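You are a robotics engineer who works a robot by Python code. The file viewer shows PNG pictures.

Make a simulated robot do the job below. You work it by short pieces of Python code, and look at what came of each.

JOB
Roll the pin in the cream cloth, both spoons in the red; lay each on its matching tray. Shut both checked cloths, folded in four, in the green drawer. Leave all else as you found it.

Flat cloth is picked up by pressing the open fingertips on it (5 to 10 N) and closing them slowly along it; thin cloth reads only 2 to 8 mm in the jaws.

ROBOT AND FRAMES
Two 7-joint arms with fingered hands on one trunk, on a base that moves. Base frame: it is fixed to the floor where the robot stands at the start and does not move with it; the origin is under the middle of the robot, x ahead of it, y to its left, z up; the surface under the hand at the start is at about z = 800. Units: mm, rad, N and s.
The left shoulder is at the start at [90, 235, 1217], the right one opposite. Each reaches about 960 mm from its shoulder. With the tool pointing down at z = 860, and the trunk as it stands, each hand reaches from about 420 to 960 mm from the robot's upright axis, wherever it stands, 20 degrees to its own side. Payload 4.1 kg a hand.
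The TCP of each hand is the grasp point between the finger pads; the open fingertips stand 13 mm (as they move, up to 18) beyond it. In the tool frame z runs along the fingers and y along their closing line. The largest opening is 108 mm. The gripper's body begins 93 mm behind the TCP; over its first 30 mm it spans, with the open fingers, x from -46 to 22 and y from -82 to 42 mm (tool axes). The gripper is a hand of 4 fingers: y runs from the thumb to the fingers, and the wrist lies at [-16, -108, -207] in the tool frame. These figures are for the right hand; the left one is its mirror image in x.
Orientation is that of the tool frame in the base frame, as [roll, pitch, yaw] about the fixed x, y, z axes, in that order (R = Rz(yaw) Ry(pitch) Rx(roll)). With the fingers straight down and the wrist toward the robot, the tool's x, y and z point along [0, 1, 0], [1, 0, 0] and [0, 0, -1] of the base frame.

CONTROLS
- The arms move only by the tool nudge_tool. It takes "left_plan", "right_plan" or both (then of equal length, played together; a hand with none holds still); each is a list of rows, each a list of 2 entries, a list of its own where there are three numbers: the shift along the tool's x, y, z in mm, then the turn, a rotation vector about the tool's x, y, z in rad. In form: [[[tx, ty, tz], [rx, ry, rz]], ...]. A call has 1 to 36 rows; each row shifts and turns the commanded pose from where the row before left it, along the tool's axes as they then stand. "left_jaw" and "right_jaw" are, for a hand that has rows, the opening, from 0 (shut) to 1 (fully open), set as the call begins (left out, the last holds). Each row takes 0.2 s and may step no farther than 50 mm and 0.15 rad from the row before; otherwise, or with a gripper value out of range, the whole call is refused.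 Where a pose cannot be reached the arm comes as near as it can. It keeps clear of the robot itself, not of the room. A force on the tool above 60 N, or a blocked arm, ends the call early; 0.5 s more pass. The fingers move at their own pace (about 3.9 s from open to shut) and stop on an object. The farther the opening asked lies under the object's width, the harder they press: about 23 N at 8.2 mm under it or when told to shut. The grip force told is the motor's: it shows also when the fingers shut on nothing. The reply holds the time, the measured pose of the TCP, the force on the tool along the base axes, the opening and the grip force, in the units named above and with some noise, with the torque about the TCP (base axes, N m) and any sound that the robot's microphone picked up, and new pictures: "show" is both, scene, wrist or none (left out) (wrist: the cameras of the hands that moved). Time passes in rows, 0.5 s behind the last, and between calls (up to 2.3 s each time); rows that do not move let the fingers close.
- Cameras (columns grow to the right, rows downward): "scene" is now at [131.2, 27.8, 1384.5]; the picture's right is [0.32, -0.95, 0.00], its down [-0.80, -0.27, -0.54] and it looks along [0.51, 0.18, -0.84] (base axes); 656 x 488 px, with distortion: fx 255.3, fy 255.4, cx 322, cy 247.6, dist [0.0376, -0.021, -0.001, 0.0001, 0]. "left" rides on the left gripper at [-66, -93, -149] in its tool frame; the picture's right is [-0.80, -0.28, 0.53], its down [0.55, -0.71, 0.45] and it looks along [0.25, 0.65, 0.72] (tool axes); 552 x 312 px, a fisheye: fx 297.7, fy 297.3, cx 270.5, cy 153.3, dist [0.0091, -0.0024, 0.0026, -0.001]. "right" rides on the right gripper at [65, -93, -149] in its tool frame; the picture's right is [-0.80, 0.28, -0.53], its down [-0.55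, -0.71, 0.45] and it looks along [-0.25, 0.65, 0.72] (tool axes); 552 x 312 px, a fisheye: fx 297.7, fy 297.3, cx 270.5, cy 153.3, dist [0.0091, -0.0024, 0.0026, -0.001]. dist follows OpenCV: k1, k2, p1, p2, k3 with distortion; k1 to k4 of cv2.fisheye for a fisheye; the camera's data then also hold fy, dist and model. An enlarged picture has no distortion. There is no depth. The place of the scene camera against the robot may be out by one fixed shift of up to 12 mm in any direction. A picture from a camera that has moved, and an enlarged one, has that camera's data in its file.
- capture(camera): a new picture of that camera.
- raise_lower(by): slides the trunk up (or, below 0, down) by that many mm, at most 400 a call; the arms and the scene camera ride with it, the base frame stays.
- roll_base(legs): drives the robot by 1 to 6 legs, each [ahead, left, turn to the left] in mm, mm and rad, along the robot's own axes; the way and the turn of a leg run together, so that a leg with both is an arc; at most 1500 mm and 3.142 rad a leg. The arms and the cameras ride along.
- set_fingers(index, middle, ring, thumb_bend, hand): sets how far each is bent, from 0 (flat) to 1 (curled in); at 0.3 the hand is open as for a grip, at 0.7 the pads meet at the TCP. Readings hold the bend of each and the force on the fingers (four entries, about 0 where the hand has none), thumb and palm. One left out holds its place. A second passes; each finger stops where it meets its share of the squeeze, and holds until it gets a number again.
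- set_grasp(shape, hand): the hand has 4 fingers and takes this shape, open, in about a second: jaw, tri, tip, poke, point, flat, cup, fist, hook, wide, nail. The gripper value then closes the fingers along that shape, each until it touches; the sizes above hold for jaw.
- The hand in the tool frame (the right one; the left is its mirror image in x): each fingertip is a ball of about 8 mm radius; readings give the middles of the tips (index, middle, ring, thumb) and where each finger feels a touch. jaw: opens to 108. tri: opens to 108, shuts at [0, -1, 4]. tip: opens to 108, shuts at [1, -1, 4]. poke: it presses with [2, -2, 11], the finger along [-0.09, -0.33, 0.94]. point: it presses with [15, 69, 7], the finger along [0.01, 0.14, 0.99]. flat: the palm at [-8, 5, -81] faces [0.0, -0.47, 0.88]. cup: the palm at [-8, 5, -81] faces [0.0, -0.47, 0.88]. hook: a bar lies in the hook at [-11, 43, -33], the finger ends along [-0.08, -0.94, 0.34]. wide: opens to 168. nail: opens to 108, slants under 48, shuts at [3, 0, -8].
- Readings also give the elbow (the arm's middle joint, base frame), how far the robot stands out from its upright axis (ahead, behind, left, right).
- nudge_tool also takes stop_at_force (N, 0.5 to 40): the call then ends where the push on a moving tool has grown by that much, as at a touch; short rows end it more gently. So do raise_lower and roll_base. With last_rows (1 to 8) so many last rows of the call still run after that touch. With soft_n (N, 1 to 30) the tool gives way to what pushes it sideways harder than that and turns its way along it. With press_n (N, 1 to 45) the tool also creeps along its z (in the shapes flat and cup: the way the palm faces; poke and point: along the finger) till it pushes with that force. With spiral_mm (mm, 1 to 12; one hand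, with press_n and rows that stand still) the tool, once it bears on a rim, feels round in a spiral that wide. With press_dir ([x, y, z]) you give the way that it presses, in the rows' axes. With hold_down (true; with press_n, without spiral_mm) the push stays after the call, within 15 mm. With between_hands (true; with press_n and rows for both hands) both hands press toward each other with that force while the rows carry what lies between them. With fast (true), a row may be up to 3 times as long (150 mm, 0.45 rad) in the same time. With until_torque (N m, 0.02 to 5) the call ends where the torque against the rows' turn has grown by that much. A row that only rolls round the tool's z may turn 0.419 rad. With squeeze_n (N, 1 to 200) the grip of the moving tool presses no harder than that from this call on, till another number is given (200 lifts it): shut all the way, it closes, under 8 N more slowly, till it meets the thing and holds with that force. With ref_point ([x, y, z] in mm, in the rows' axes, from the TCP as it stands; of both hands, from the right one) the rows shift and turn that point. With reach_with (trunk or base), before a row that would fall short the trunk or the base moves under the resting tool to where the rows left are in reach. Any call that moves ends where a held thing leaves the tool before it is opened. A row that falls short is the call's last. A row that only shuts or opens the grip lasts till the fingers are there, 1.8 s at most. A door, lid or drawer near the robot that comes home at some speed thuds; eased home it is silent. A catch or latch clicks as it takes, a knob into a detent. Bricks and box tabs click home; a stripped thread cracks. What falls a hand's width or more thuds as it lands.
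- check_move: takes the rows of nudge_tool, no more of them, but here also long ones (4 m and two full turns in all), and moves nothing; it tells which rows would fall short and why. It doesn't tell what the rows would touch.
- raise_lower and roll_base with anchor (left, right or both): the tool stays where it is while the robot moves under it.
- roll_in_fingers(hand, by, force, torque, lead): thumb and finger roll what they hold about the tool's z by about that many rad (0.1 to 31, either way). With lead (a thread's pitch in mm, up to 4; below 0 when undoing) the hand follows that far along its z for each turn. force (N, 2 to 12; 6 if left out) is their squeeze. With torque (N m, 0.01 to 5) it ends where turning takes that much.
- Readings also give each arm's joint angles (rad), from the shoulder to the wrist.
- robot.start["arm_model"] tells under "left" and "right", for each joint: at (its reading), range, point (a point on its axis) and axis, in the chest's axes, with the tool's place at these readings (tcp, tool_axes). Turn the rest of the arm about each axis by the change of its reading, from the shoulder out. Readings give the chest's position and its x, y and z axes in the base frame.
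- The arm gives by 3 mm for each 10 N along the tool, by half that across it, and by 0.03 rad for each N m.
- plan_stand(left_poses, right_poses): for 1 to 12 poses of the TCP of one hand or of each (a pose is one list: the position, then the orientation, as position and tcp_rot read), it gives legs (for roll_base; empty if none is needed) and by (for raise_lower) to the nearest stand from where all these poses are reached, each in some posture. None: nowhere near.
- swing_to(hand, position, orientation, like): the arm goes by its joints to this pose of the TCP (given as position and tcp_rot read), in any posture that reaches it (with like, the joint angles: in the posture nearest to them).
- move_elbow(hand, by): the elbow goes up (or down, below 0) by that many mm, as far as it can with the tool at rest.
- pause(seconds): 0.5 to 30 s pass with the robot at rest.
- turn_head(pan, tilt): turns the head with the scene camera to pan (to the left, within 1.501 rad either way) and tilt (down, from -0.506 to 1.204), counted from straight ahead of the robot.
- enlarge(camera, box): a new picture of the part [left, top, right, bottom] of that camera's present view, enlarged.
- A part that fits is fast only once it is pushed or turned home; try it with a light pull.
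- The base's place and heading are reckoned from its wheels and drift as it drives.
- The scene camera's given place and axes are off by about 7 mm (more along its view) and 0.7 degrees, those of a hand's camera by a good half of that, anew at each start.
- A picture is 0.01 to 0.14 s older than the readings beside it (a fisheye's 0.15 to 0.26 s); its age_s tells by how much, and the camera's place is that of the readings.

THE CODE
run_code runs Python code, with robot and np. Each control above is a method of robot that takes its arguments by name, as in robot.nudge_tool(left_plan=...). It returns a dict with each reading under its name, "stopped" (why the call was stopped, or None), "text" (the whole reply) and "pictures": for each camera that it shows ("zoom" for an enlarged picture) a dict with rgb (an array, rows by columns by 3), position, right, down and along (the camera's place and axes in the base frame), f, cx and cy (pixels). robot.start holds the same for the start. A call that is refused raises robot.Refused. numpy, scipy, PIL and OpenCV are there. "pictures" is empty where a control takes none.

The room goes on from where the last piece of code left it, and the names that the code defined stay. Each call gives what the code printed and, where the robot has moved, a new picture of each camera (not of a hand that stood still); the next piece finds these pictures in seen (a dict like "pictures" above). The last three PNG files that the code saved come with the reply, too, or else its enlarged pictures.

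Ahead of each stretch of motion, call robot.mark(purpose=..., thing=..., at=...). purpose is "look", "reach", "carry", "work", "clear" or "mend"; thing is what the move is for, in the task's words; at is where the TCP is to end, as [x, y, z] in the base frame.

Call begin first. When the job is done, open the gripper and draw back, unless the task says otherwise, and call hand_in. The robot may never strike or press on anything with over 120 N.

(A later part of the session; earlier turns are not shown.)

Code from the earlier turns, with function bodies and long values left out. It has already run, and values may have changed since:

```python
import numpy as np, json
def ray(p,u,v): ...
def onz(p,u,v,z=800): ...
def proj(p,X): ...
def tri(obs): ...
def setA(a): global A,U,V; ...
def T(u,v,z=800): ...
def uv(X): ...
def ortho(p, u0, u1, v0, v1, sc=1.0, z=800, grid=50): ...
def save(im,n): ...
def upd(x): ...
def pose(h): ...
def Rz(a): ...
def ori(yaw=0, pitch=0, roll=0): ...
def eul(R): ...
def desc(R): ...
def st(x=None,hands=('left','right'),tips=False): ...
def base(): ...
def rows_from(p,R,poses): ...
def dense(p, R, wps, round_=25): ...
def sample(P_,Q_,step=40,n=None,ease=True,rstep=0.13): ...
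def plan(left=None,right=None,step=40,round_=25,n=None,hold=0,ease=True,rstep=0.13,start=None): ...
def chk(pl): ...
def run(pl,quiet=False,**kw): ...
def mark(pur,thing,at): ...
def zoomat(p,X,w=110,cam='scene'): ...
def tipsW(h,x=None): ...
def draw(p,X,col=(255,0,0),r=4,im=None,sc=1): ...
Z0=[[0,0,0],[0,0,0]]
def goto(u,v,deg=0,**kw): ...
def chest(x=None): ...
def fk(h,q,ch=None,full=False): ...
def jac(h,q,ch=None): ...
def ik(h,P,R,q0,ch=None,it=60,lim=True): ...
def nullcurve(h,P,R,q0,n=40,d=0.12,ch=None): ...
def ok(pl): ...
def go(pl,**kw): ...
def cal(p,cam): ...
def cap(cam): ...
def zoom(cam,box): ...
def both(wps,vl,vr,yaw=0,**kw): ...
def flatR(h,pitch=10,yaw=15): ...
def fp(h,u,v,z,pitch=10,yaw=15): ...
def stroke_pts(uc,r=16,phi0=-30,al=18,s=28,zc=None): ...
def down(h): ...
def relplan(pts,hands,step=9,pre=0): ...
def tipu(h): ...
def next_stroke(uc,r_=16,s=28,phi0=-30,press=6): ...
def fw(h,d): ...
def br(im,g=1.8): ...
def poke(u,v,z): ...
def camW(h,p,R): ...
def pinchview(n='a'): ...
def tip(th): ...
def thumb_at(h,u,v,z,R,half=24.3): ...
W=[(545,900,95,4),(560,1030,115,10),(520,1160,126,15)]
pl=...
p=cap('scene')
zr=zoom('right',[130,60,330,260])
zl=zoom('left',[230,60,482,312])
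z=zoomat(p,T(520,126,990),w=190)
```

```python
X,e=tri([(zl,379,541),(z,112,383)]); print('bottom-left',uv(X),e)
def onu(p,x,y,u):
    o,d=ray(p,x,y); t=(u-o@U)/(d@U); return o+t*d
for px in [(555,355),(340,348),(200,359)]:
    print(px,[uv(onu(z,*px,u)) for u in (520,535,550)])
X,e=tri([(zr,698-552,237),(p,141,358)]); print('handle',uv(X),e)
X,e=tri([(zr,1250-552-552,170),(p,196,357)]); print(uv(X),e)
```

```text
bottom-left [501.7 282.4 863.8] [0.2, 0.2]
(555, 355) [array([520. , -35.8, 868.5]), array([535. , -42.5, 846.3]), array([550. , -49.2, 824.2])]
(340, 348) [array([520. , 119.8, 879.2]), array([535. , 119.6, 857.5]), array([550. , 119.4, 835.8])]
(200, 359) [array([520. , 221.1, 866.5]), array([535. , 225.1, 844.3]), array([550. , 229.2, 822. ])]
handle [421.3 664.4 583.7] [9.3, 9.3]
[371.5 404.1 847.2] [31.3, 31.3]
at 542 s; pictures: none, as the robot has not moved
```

```python
mark('carry','brown checked cloth',T(440,310,1125))
goto(14,310)
vc=(uv(pose('left')[0])[1]+uv(pose('right')[0])[1])/2; print('vc',vc)
def two(W,vc,half,**kw):
    return plan(left=[(T(u,vc+half,z_),ori(-90,pt)) for u,z_,pt in W],right=[(T(u,vc-half,z_),ori(90,pt)) for u,z_,pt in W],**kw)
go(two([(436,1122,15)],vc,129,step=14,hold=3))
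mark('work','brown checked cloth, first fold',T(612,vc,945))
go(two([(446,1100,15),(612,945,10)],vc,129,step=14,round_=10,hold=1))
p=cap('scene'); z=zoomat(p,T(530,vc,840),w=190); save(br(z['rgb'],1.7),'b')
save(br(ortho(z,400,660,vc-200,vc+200,sc=2.4,z=801,grid=20),1.7),'a')
```

```text
base (array([ 11.7, 312.1,   0.3]), 1207.1, [570.0, 290.0, 600.0, 620.0]) None
vc 316.0705199534341
t 547.7 stopped: None
  left uvz [ 436.2  444.1 1122.2] ypr [-89.7  15.1  -0.3] F [ 1.8 -1.1 -1.2] w 0.7 grip 12.2 jaw ff [0.0, 0.0, 0.0, 0.0, 0.0, 0.1] elb [ 250.8  856.2 1393. ]
  right uvz [ 436.3  186.6 1122.1] ypr [90.1 14.9  0.1] F [-0.1 -0.7 -0.1] w 0.7 grip 11.7 jaw ff [0.0, 0.0, 0.0, 0.1, 0.0, 0.1] elb [ 279.  -266.3 1252. ]
  | left joints allow a turn about the tool's z of: [5.411, -0.524]
  | right joints allow a turn about the tool's z of: [0.0, -3.316]
t 552.9 stopped: None
  left uvz [612.9 445.3 945.9] ypr [-90.    9.8   0.5] F [-3.9  1.   1.9] w 1.0 grip 11.7 jaw ff [0.0, 0.0, 0.0, 0.0, 0.1, 0.0] elb [ 397.6  779.9 1296. ]
  right uvz [612.8 186.8 945.4] ypr [90.  10.2 -0.3] F [-0.   2.2  0.4] w 0.7 grip 12.4 jaw ff [0.1, 0.1, 0.0, 0.0, 0.1, 0.0] elb [ 371.6 -190.2 1142. ]
  | left joints allow a turn about the tool's z of: [6.283, -4.014]
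  | right joints allow a turn about the tool's z of: [3.142, -2.793]
at 553 s; pictures: scene, right, left, b.png, a.png
```

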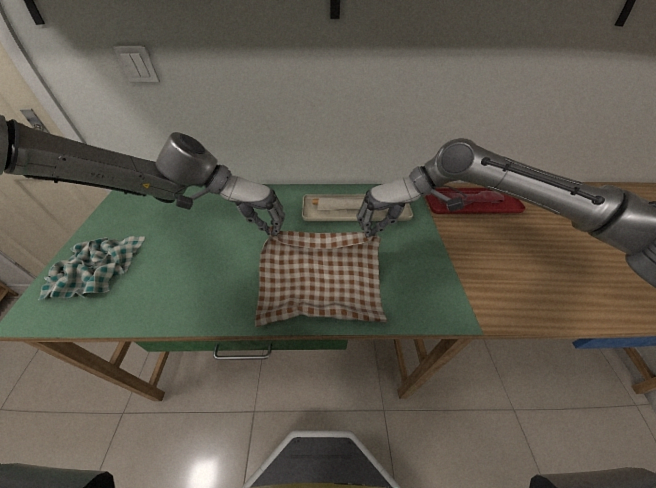

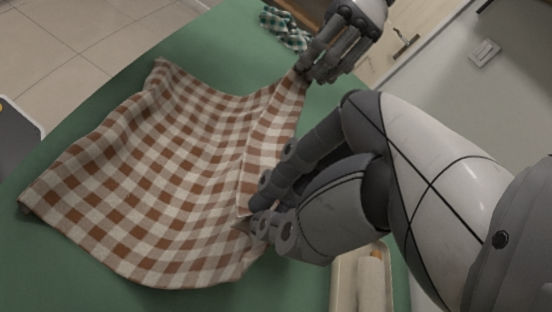

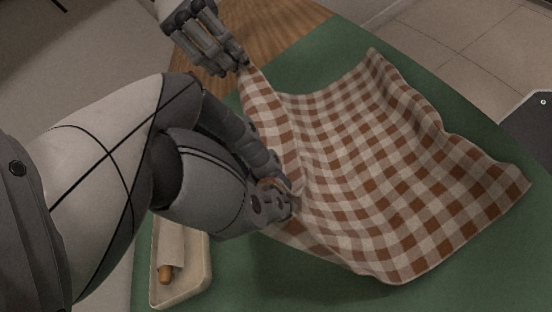

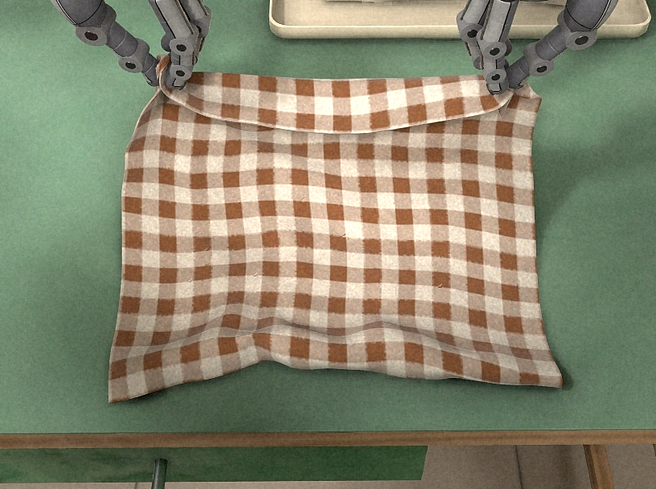

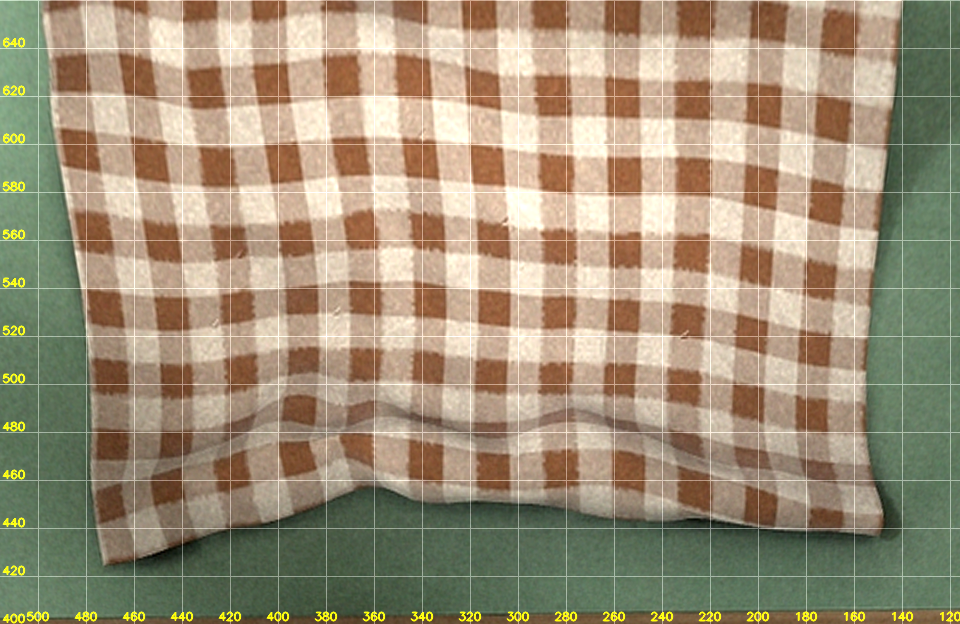

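```python
mark('work','brown checked cloth, first fold',T(725,vc,885))
go(two([(670,912,8),(725,885,6)],vc,129,step=14,round_=15,hold=1))
p=cap('scene'); z=zoomat(p,T(570,vc,820),w=190); save(br(z['rgb'],1.7),'b')
save(br(ortho(z,400,700,vc-200,vc+200,sc=2.4,z=801,grid=20),1.7),'a')
```

```text
t 556.1 stopped: None
  left uvz [725.2 443.9 884. ] ypr [-90.4   6.   -0.1] F [-1.9  0.7  1.4] w 0.7 grip 11.8 jaw ff [0.0, 0.0, 0.0, 0.1, 0.0, 0.0] elb [ 457.2  691.8 1230. ]
  right uvz [724.8 187.1 885.3] ypr [90.   5.9  0. ] F [-1.4  1.9 -0.1] w 0.7 grip 12.1 jaw ff [0.0, 0.0, 0.0, 0.1, 0.0, 0.1] elb [ 431.6  -98.4 1119. ]
  | left joints allow a turn about the tool's z of: [0.698, -4.014]
  | right joints allow a turn about the tool's z of: [3.84, -0.873]
at 556 s; pictures: scene, right, left, b.png, a.png
```

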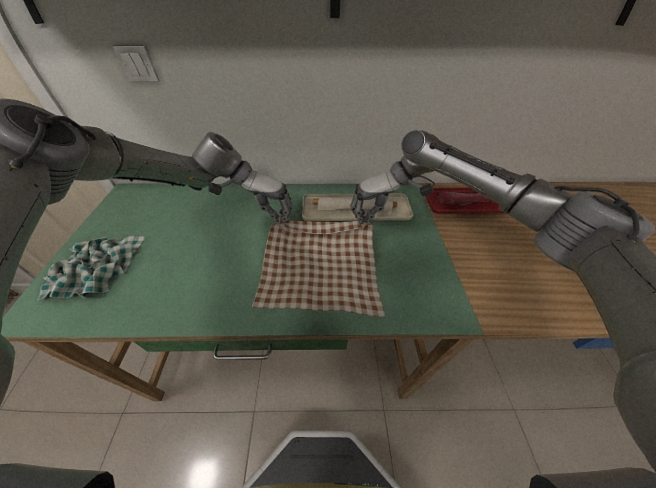

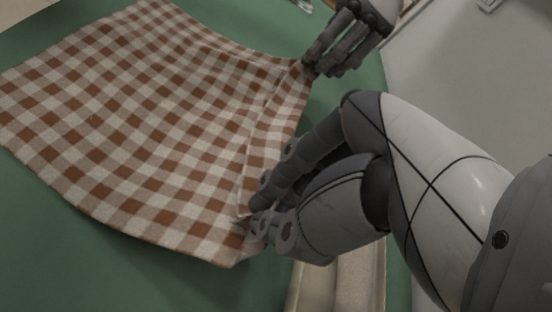

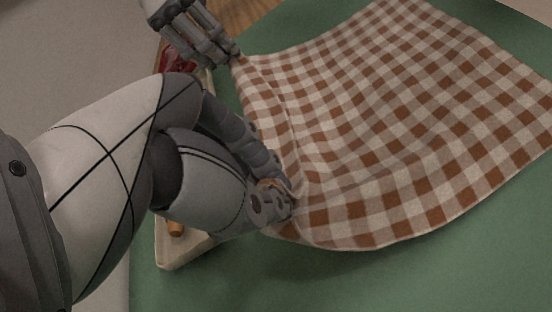

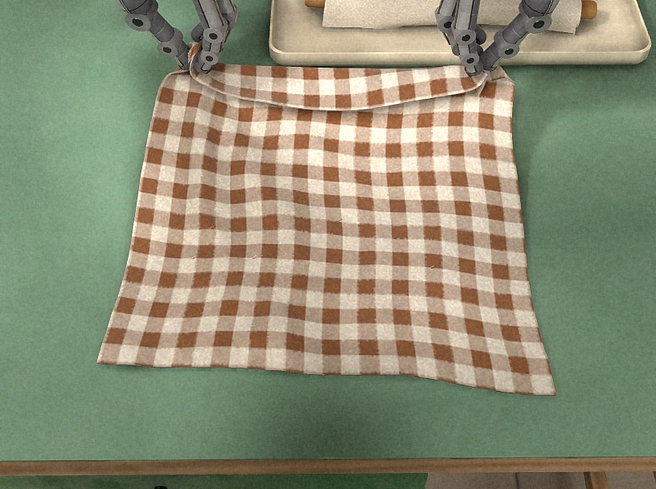

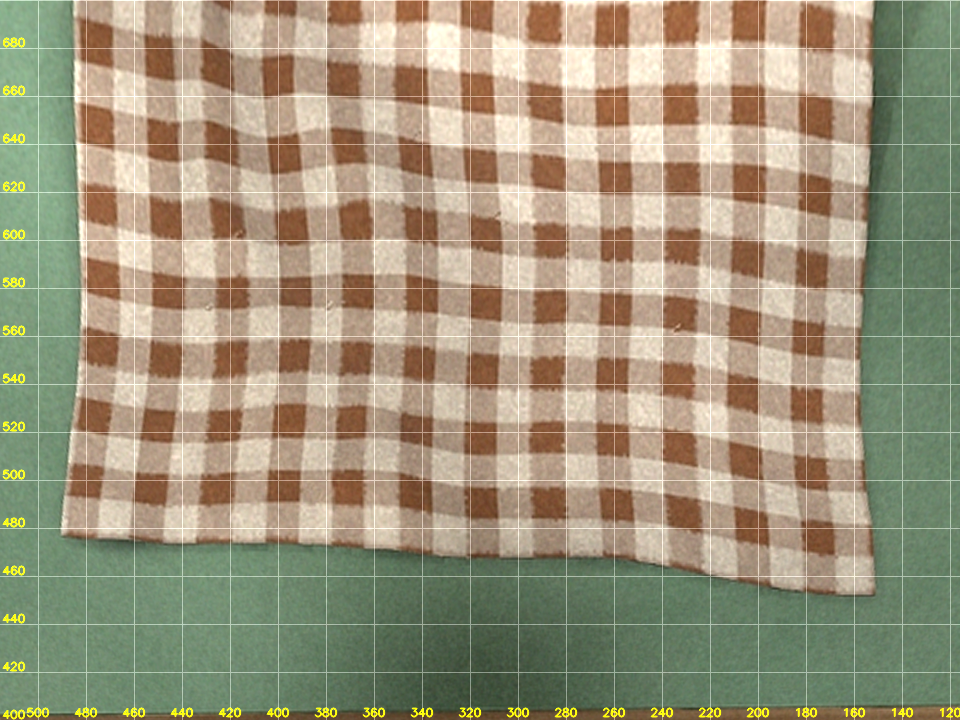

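```python
mark('work','brown checked cloth, first fold',T(483,320,822))
WL=[(695,925,6),(635,936,5),(570,908,4),(515,855,3),(497,823,2)]
dl=[0,-4,-12,-22,-26]
pl=plan(left=[(T(u,449,z_),ori(-92,pt)) for u,z_,pt in WL],right=[(T(u+d,191,z_),ori(88,pt)) for (u,z_,pt),d in zip(WL,dl)],step=18,round_=25,hold=1)
go(pl)
p=cap('scene'); z=zoomat(p,T(550,320,810),w=190); save(br(z['rgb'],1.7),'b')
save(br(ortho(z,420,680,120,520,sc=2.4,z=803,grid=20),1.7),'a')
save(np.hstack([br(zoom('left',[190,60,442,312])['rgb'],2.0),br(zoom('right',[110,60,362,312])['rgb'],2.0)]),'c')
```

```text
t 560.9 stopped: None
  left uvz [496.3 448.7 823.2] ypr [-91.9   2.3  -0.2] F [-1.1  1.5  1.9] w 0.8 grip 11.9 jaw ff [0.0, 0.1, 0.0, 0.0, 0.1, 0.1] elb [ 396.9  788.4 1250. ]
  right uvz [470.6 190.8 823.1] ypr [87.9  1.9  0.1] F [ 0.3 -0.5  1.3] w 0.7 grip 11.7 jaw ff [0.0, 0.0, 0.0, 0.0, 0.0, 0.1] elb [ 316.6 -221.3 1092. ]
  | left joints allow a turn about the tool's z of: [4.887, -2.793]
  | right joints allow a turn about the tool's z of: [1.92, -4.189]
at 561 s; pictures: scene, right, left, b.png, a.png, c.png
```

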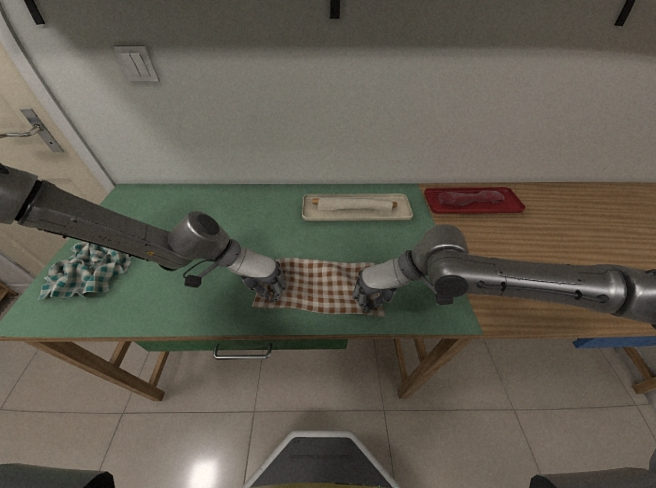

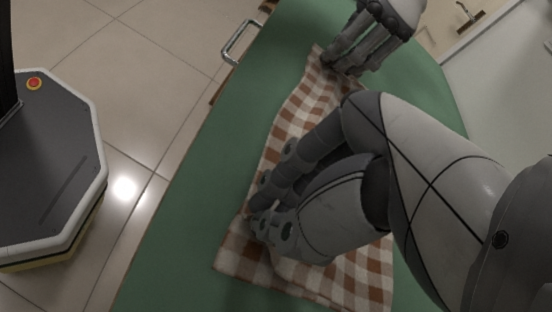

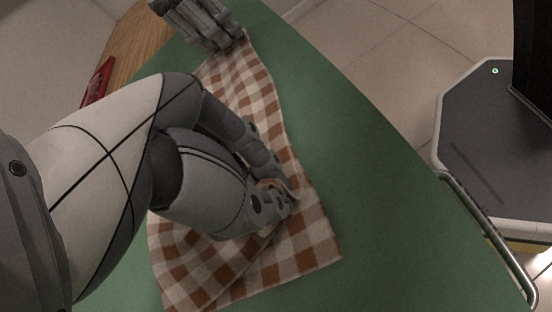

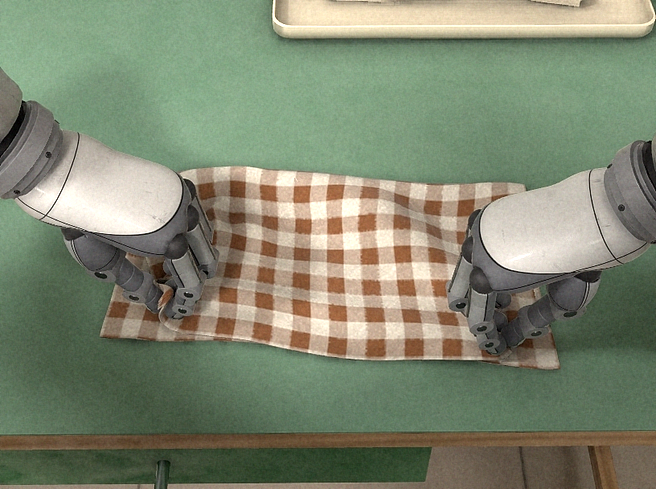

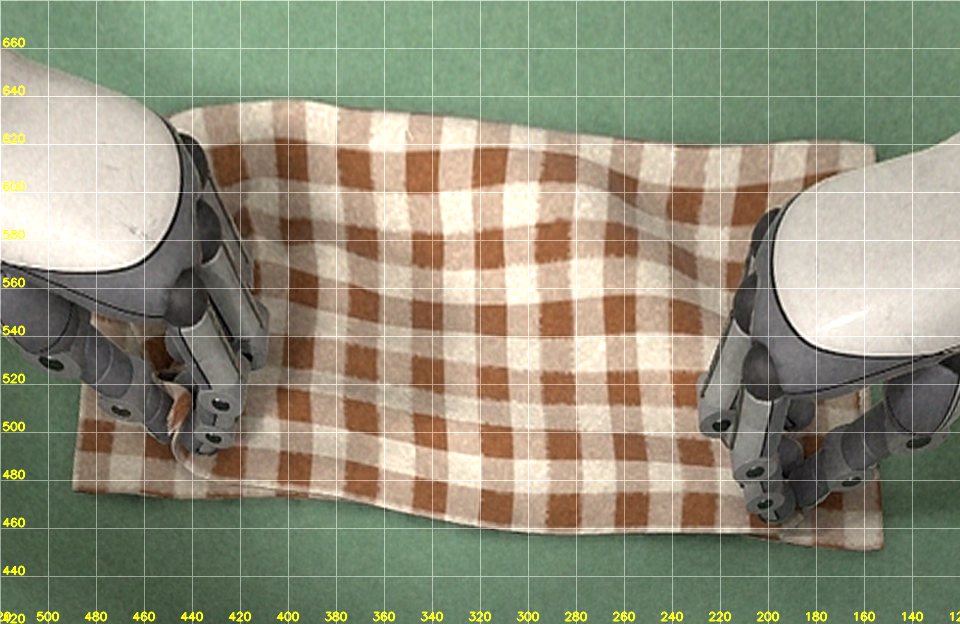

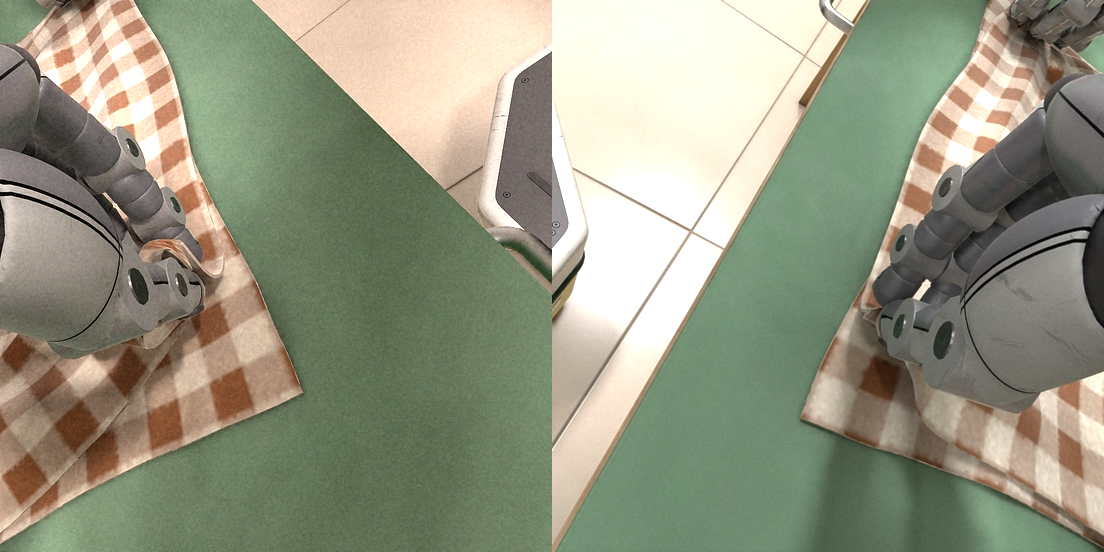

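```python
mark('clear','brown checked cloth',T(490,320,890))
pl=plan(left=[(T(494,452,817),ori(-92,1)),(T(493,466,816),ori(-92,1))],right=[(T(469,188,817),ori(88,1)),(T(468,174,816),ori(88,1))],step=4,round_=2,ease=False)
go(pl,left_jaw=0.3,right_jaw=0.3,squeeze_n=200)
pl=plan(left=[(T(492,494,816),ori(-92,1)),(T(500,520,850),ori(-85,3)),(T(520,560,900),ori(-75,3))],right=[(T(467,148,816),ori(88,1)),(T(480,125,850),ori(85,3)),(T(500,110,900),ori(75,3))],step=14,round_=10)
go(pl)
p=cap('scene'); z=zoomat(p,T(550,320,810),w=190); save(br(z['rgb'],1.7),'b')
save(br(ortho(z,420,680,120,520,sc=2.4,z=803,grid=20),1.7),'a')
```

```text
t 562.6 stopped: None
  left uvz [492.9 465.5 816.8] ypr [-91.9   1.    0.2] F [-2.4  0.5  0.1] w 31.9 grip 0.1 jaw ff [0.0, 0.0, 0.0, 0.1, 0.0, 0.0] elb [ 391.8  794.8 1252. ]
  right uvz [467.4 173.9 816.2] ypr [87.9  1.2  0.1] F [-0.6  1.  -0.3] w 30.0 grip 0.1 jaw ff [0.1, 0.0, 0.0, 0.1, 0.1, 0.0] elb [ 307.4 -230.  1097. ]
  | left joints allow a turn about the tool's z of: [4.887, -2.793]
  | right joints allow a turn about the tool's z of: [1.92, -4.014]
t 565.2 stopped: None
  left uvz [520.3 560.  899.6] ypr [-74.9   3.   -0.2] F [-3.   0.3  0.4] w 31.7 grip 0.1 jaw ff [0.0, 0.0, 0.0, 0.1, 0.1, 0.0] elb [ 305.4  857.3 1309. ]
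  right uvz [500.3 111.3 900.1] ypr [75.3  2.6  0. ] F [-0.3  0.6 -0.1] w 30.0 grip 0.1 jaw ff [0.0, 0.1, 0.0, 0.1, 0.0, 0.0] elb [ 270.5 -269.1 1170. ]
  | left joints allow a turn about the tool's z of: [6.283, -2.618]
  | right joints allow a turn about the tool's z of: [1.745, -3.491]
at 565 s; pictures: scene, right, left, b.png, a.png
```

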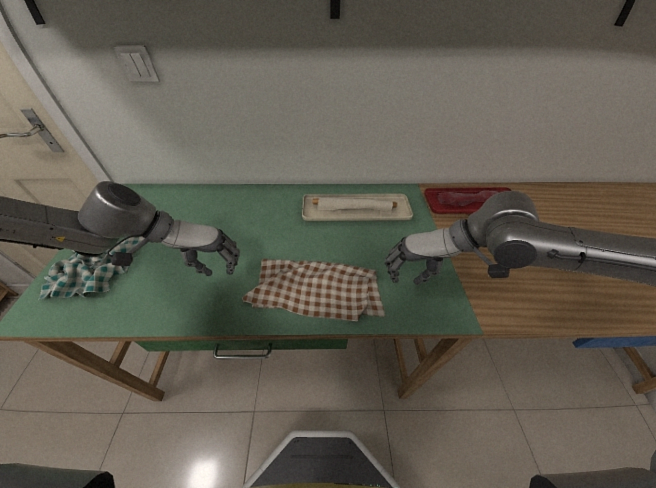

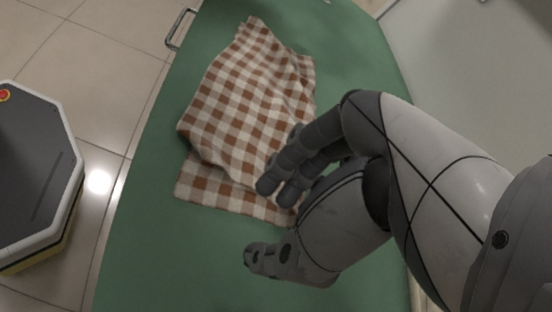

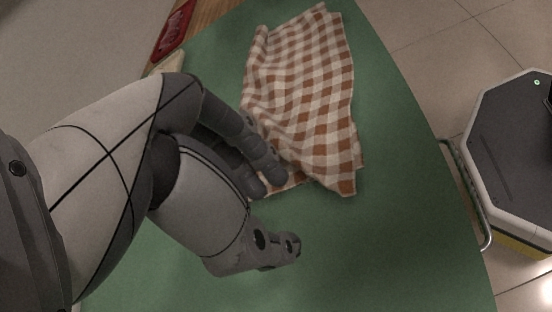

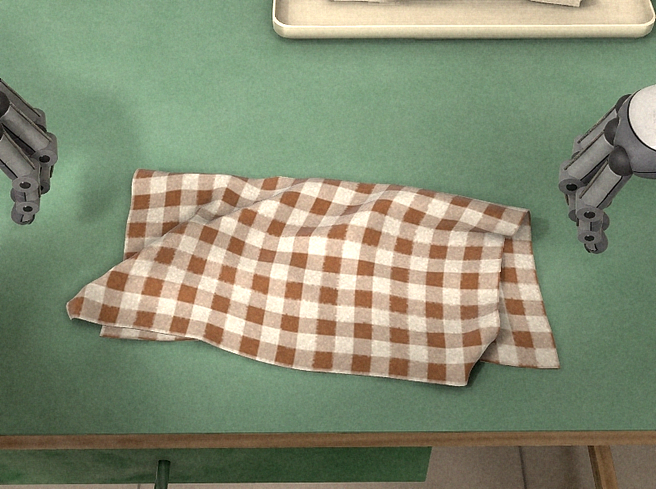

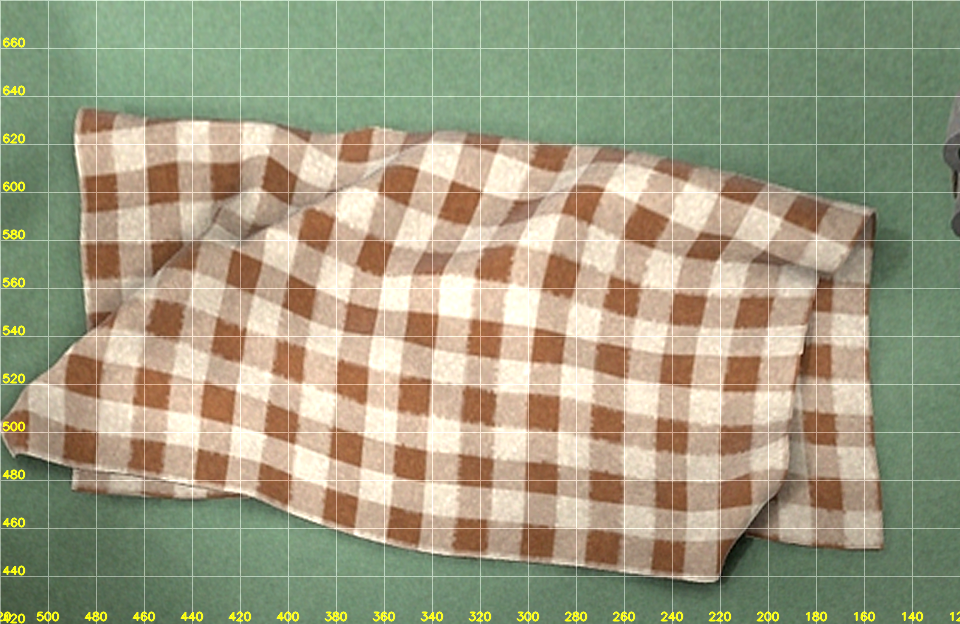

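```python
r=cap('right'); zr=zoomat(r,T(465,205,805),w=100,cam='right')
z=zoomat(p,T(465,205,805),w=50)
save(np.hstack([br(zr['rgb'],2.0)[:489],br(z['rgb'],1.8)]),'a')
save(np.hstack([br(ortho(zr,420,520,140,270,sc=4.5,z=803,grid=10),2.0),br(ortho(z,420,520,140,270,sc=4.5,z=803,grid=10),1.8)]),'b')
```

```text
at 565 s; pictures: a.png, b.png
```

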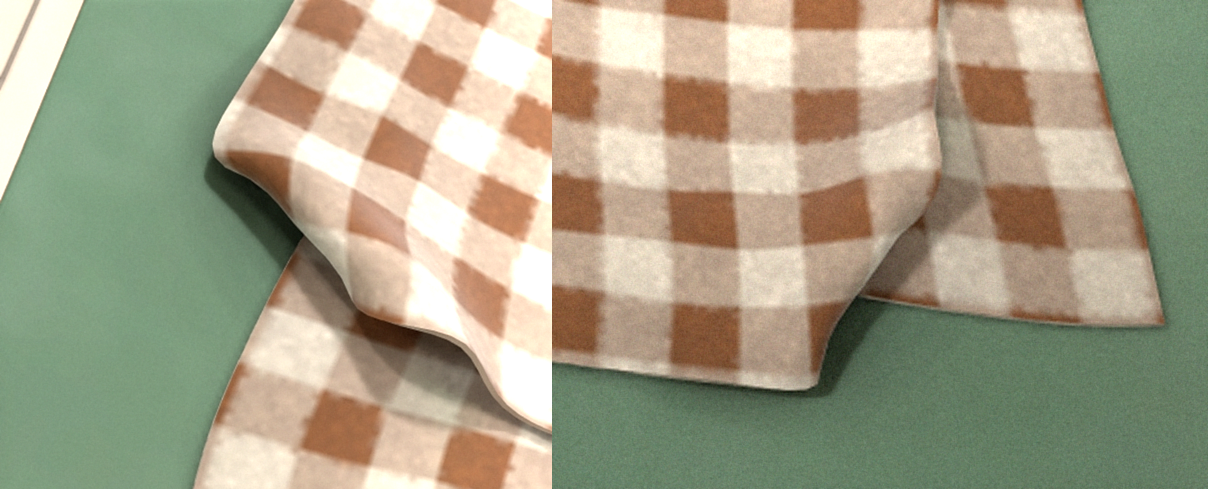

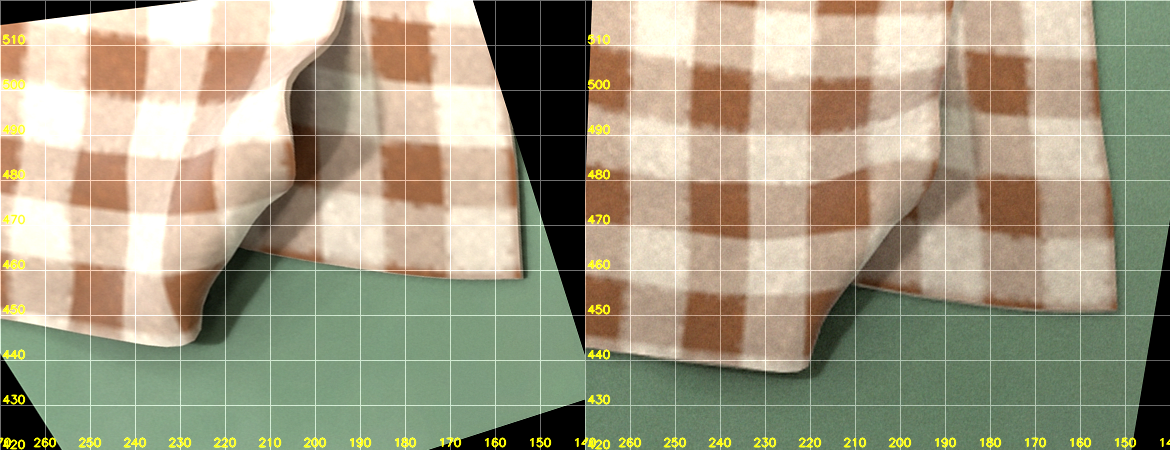

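```python
mark('mend','upper right corner of the brown checked cloth',T(459,216,815))
go(plan(right=[(T(459,214,848),ori(66,-4)),(T(459,215,815),ori(66,-4))],step=18,round_=15),right_jaw=0.3)
run({'right_plan':[Z0]*2},press_n=4)
run({'right_plan':[[[0,2.0,0],[0,0,0]]]*5+[Z0]*4},press_n=4,right_jaw=0,squeeze_n=12)
ur=uv(pose('right')[0])
go(plan(right=[(T(ur[0]+2,ur[1]-6,838),ori(70,-2))],step=10,hold=1))
p=cap('scene'); z=zoomat(p,T(530,280,810),w=150); save(br(z['rgb'],1.7),'b')
save(br(zoom('right',[140,100,352,312])['rgb'],2.0),'a')
```

```text
t 567.7 stopped: None
  right uvz [458.8 215.8 816. ] ypr [66.  -3.7  0. ] F [-1.5  0.5  2.1] w 30.0 grip 0.1 jaw ff [0.0, 0.1, 0.0, 0.1, 0.0, 0.1] elb [ 311.  -197.4 1040. ]
  | right joints allow a turn about the tool's z of: [1.396, -4.538]
t 568.3 stopped: None
  right uvz [459.2 215.4 815.7] ypr [66.  -3.6  0. ] F [-1.9  1.8  3.6] w 31.3 grip 0.1 jaw ff [0.1, 0.1, 0.1, 0.0, 0.0, 0.0] elb [ 310.5 -198.7 1040.1]
  | right joints allow a turn about the tool's z of: [1.396, -4.538]
t 570.6 stopped: None
  right uvz [463.8 225.  815.8] ypr [66.  -3.6 -0.1] F [0.4 4.1 2.5] w 0.0 grip 12.1 jaw ff [0.0, 0.0, 0.1, 0.1, 0.0, 0.0] elb [ 317.5 -190.  1036. ]
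  | right joints allow a turn about the tool's z of: [1.396, -4.538]
t 572.1 stopped: None
  right uvz [465.1 218.5 835.7] ypr [69.9 -2.1  0.2] F [-0.1  1.1 -1.1] w 0.0 grip 12.2 jaw ff [0.1, 0.0, 0.0, 0.0, 0.0, 0.1] elb [ 319.8 -202.1 1058. ]
  | right joints allow a turn about the tool's z of: [1.396, -4.538]
at 572 s; pictures: scene, right, b.png, a.png
```

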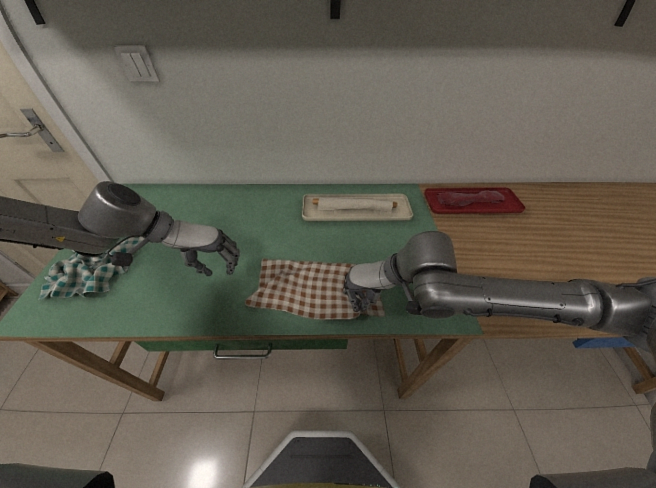

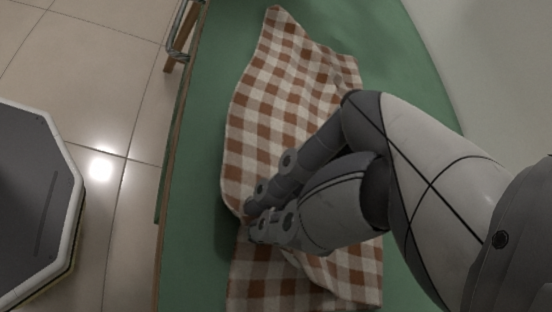

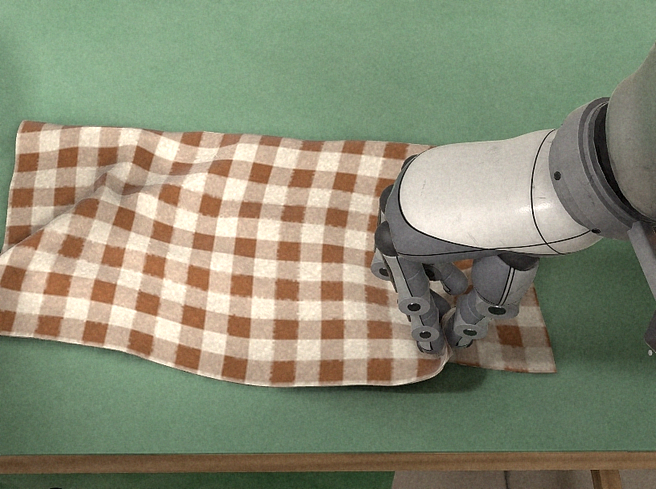

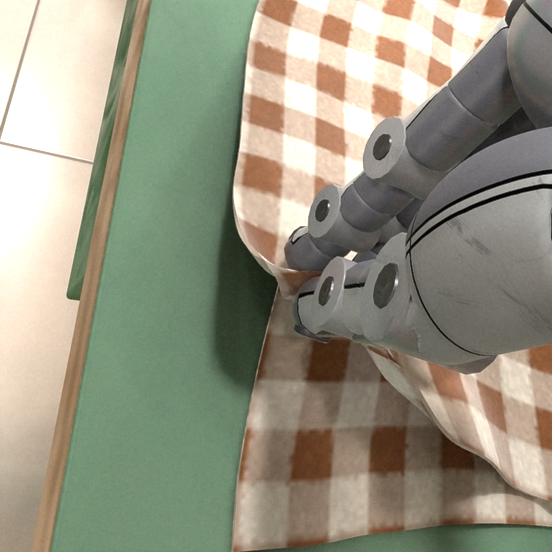

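```python
mark('mend','upper layer of the brown checked cloth',T(476,190,832))
go(plan(right=[(T(476,190,832),ori(80,0))],step=7,hold=1))
p=cap('scene'); z=zoomat(p,T(550,320,810),w=190); save(br(z['rgb'],1.7),'b')
save(br(ortho(z,420,680,120,520,sc=2.4,z=803,grid=20),1.7),'a')
save(br(zoom('right',[140,100,352,312])['rgb'],2.0),'c')
```

```text
t 574.0 stopped: None
  right uvz [476.6 189.8 832.4] ypr [80.  -0.2 -0.3] F [-1.3  1.6 -0.2] w 0.0 grip 11.6 jaw ff [0.1, 0.0, 0.0, 0.0, 0.0, 0.0] elb [ 317.  -222.2 1095. ]
  | right joints allow a turn about the tool's z of: [1.745, -4.189]
at 574 s; pictures: scene, right, b.png, a.png, c.png
```

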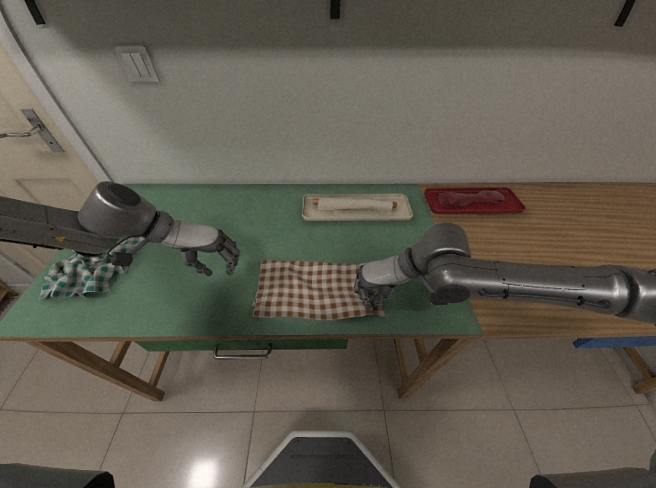

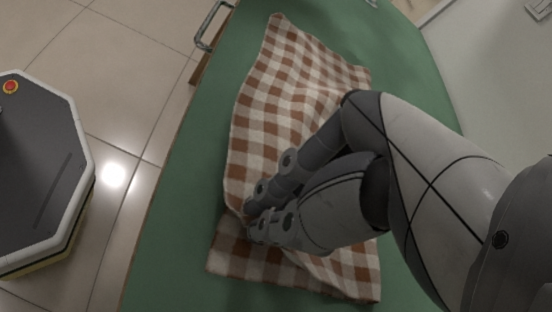

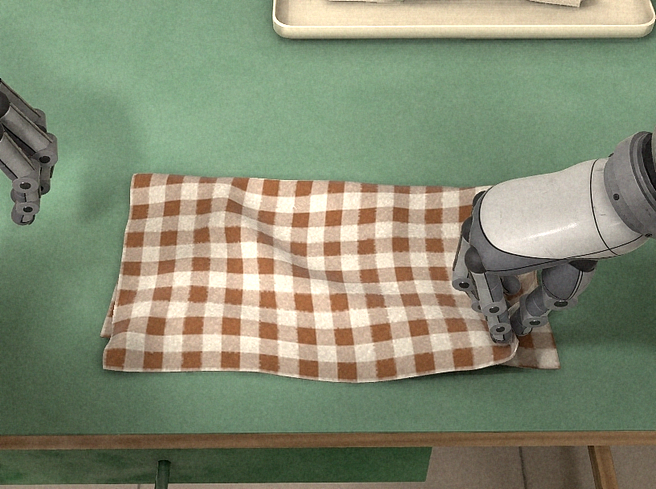

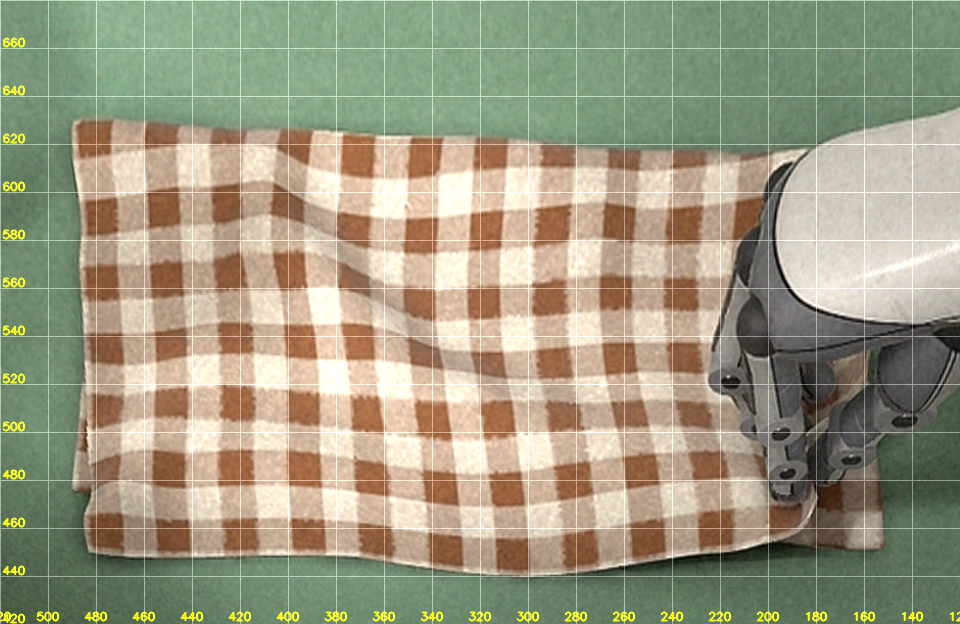

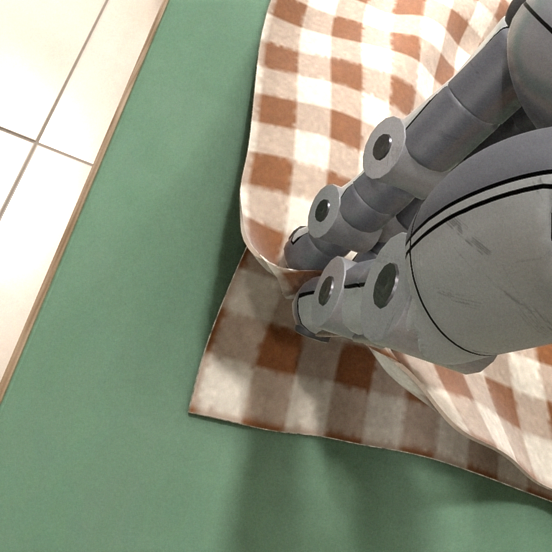

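```python
mark('clear','brown checked cloth',T(500,200,900))
go(plan(right=[(T(475,180,835),ori(80,0))],n=5),right_jaw=0.33,squeeze_n=200)
go(plan(right=[(T(476,178,870),ori(80,0)),(T(500,150,915),ori(75,3))],step=18,round_=12))
p=cap('scene'); z=zoomat(p,T(550,320,810),w=190); save(br(z['rgb'],1.7),'b')
save(br(ortho(z,420,680,120,520,sc=2.4,z=803,grid=20),1.7),'a')
```

```text
t 575.3 stopped: None
  right uvz [474.4 180.1 834.6] ypr [80.   0.1  0.4] F [-1.9  1.5 -1.4] w 33.9 grip 0.1 jaw ff [0.0, 0.1, 0.0, 0.0, 0.0, 0.1] elb [ 311.4 -229.2 1103. ]
  | right joints allow a turn about the tool's z of: [1.745, -4.189]
t 577.1 stopped: None
  right uvz [500.3 150.2 915.3] ypr [74.9  3.1  0.1] F [-0.8  1.9 -1.6] w 33.9 grip 0.1 jaw ff [0.0, 0.1, 0.0, 0.1, 0.0, 0.1] elb [ 295.9 -255.1 1164. ]
  | right joints allow a turn about the tool's z of: [0.873, -3.491]
at 577 s; pictures: scene, right, b.png, a.png
```

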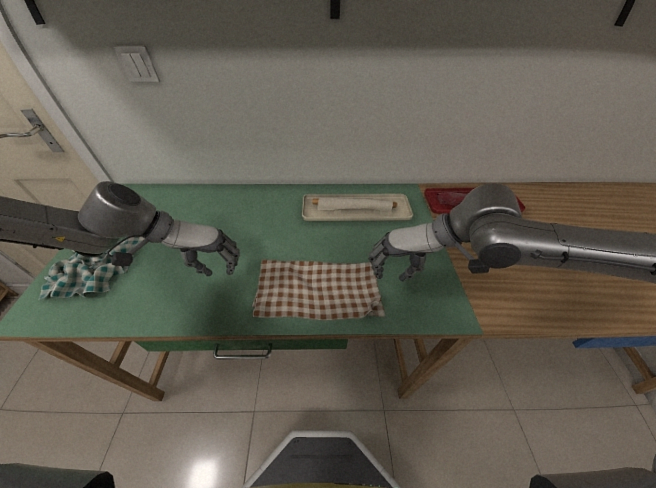

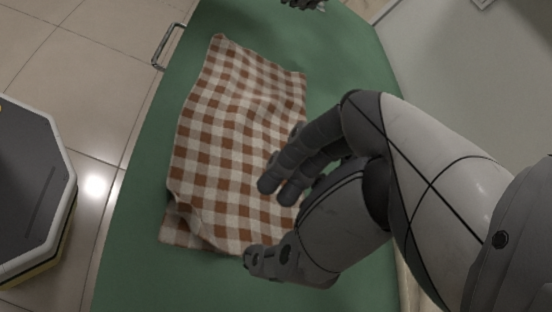

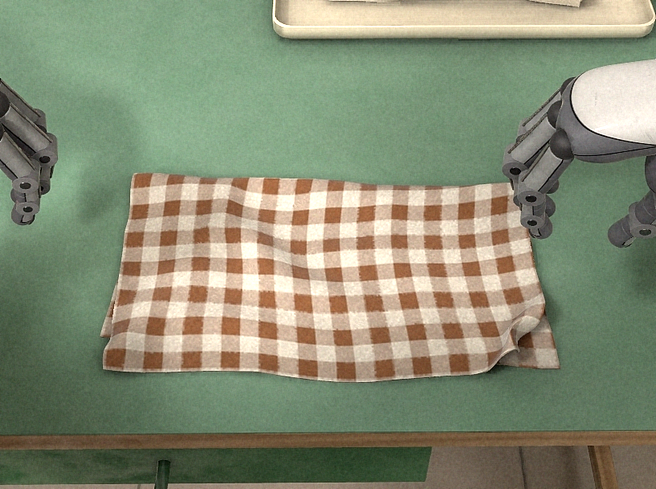

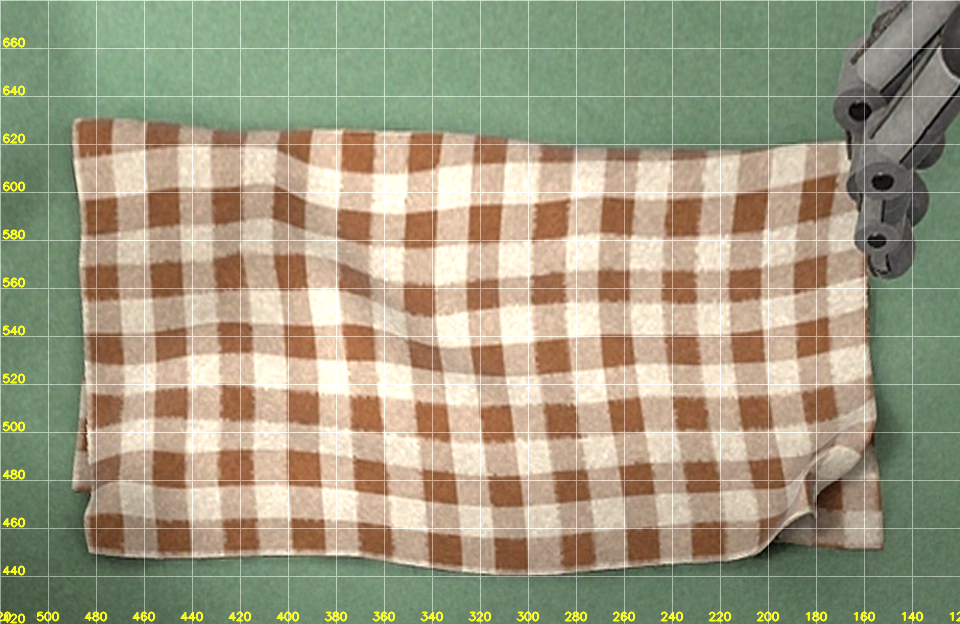

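```python
q=dict(p); q['position']=np.array(p['position'])+T(-40,369,0)
for px in [(78,291),(0,408),(40,270)]: print(px,uv(onz(q,*px,0)),uv(onz(q,*px,80)))
print('door handle',uv(onz(p,30,130,1000)), 'table left', uv(onz(p,0,338,800)),uv(onz(p,113,184,800)))
z=zoomat(p,T(610,975,810),w=125); save(br(z['rgb'],1.7),'b')
save(br(ortho(z,450,770,820,1130,sc=3,z=803,grid=20),1.7),'a')
```

```text
(78, 291) [ 972.  2202.9    0. ] [ 923.2 2115.7   80. ]
(0, 408) [ 323.8 2201.6    0. ] [ 312.1 2114.5   80. ]
(40, 270) [1131.3 2558.3    0. ] [1073.4 2450.8   80. ]
door handle [1031.7 1304.4 1000. ] table left [ 392.7 1073.9  800. ] [1005.5 1125.   800. ]
at 577 s; pictures: b.png, a.png
```

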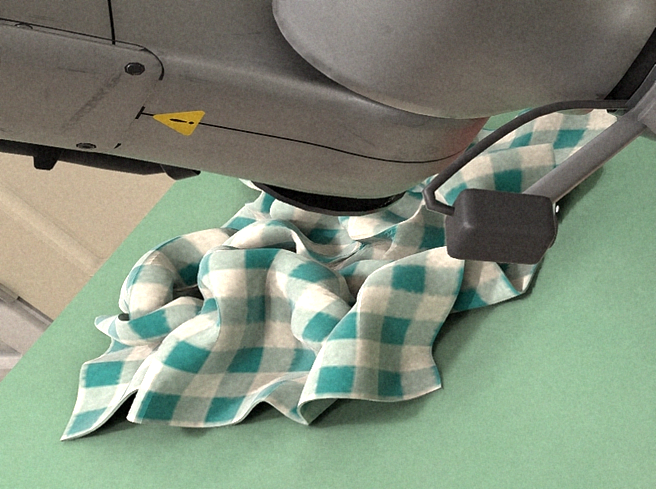

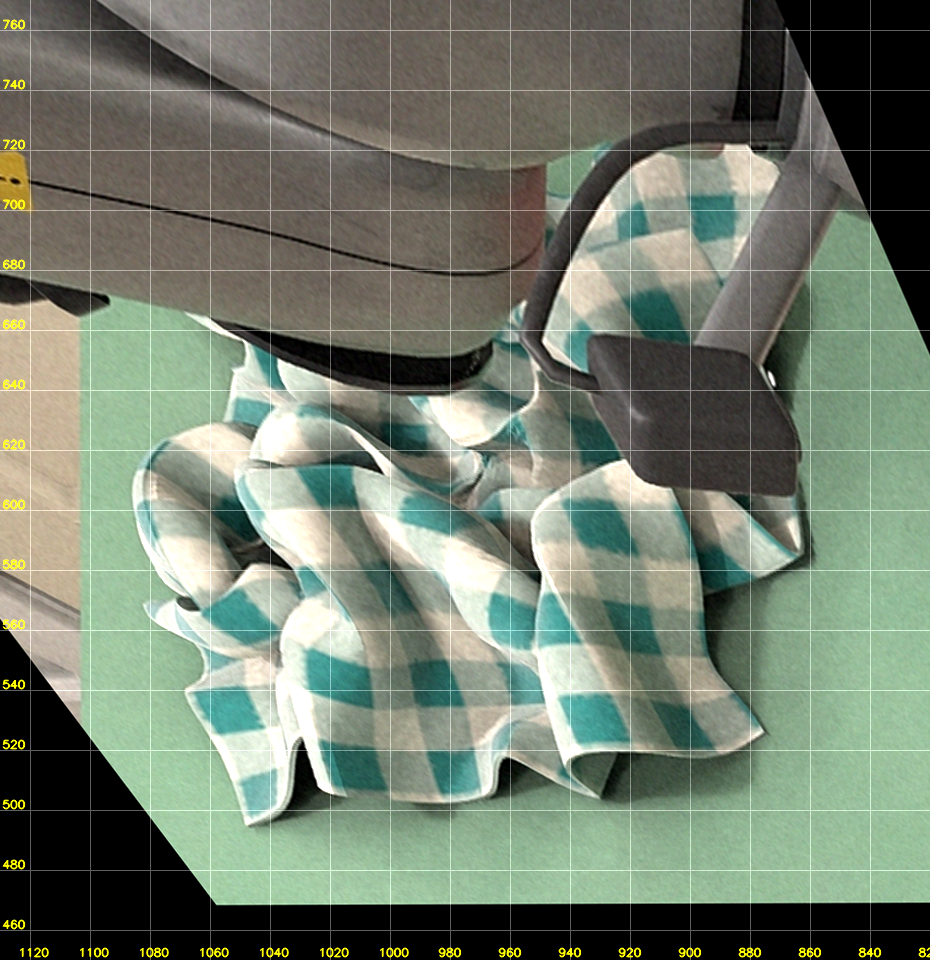

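```python
mark('reach','green checked cloth',T(510,960,900))
goto(5,925)
st()
p=cap('scene'); z=zoomat(p,T(600,965,810),w=115); save(br(z['rgb'],1.7),'b')
save(br(ortho(z,460,750,830,1120,sc=3.4,z=803,grid=20),1.7),'a')
l=cap('left'); r=cap('right')
save(np.hstack([br(zoomat(l,T(520,1020,810),w=160,cam='left')['rgb'],2.0),br(zoomat(r,T(530,900,810),w=160,cam='right')['rgb'],2.0)]),'c')
```

```text
base (array([  4.7, 923.3,  -0. ]), 1206.9, [560.0, 290.0, 630.0, 630.0]) None
t 580.7 stopped: None
  left uvz [ 515.1 1168.9  900.1] ypr [-75.3   3.   -0.2] F [-0.7 -2.   1.2] w 31.6 grip 0.1 jaw ff [0.1, 0.0, 0.1, 0.0, 0.0, 0.1] elb [ 302.6 1469.  1309. ]
  right uvz [493.  759.6 915. ] ypr [74.7  3.1  0.1] F [-0.5  1.6 -0.9] w 33.9 grip 0.0 jaw ff [0.0, 0.1, 0.1, 0.1, 0.1, 0.0] elb [ 286.4  356.8 1164. ]
at 581 s; pictures: scene, right, left, b.png, a.png, c.png
```

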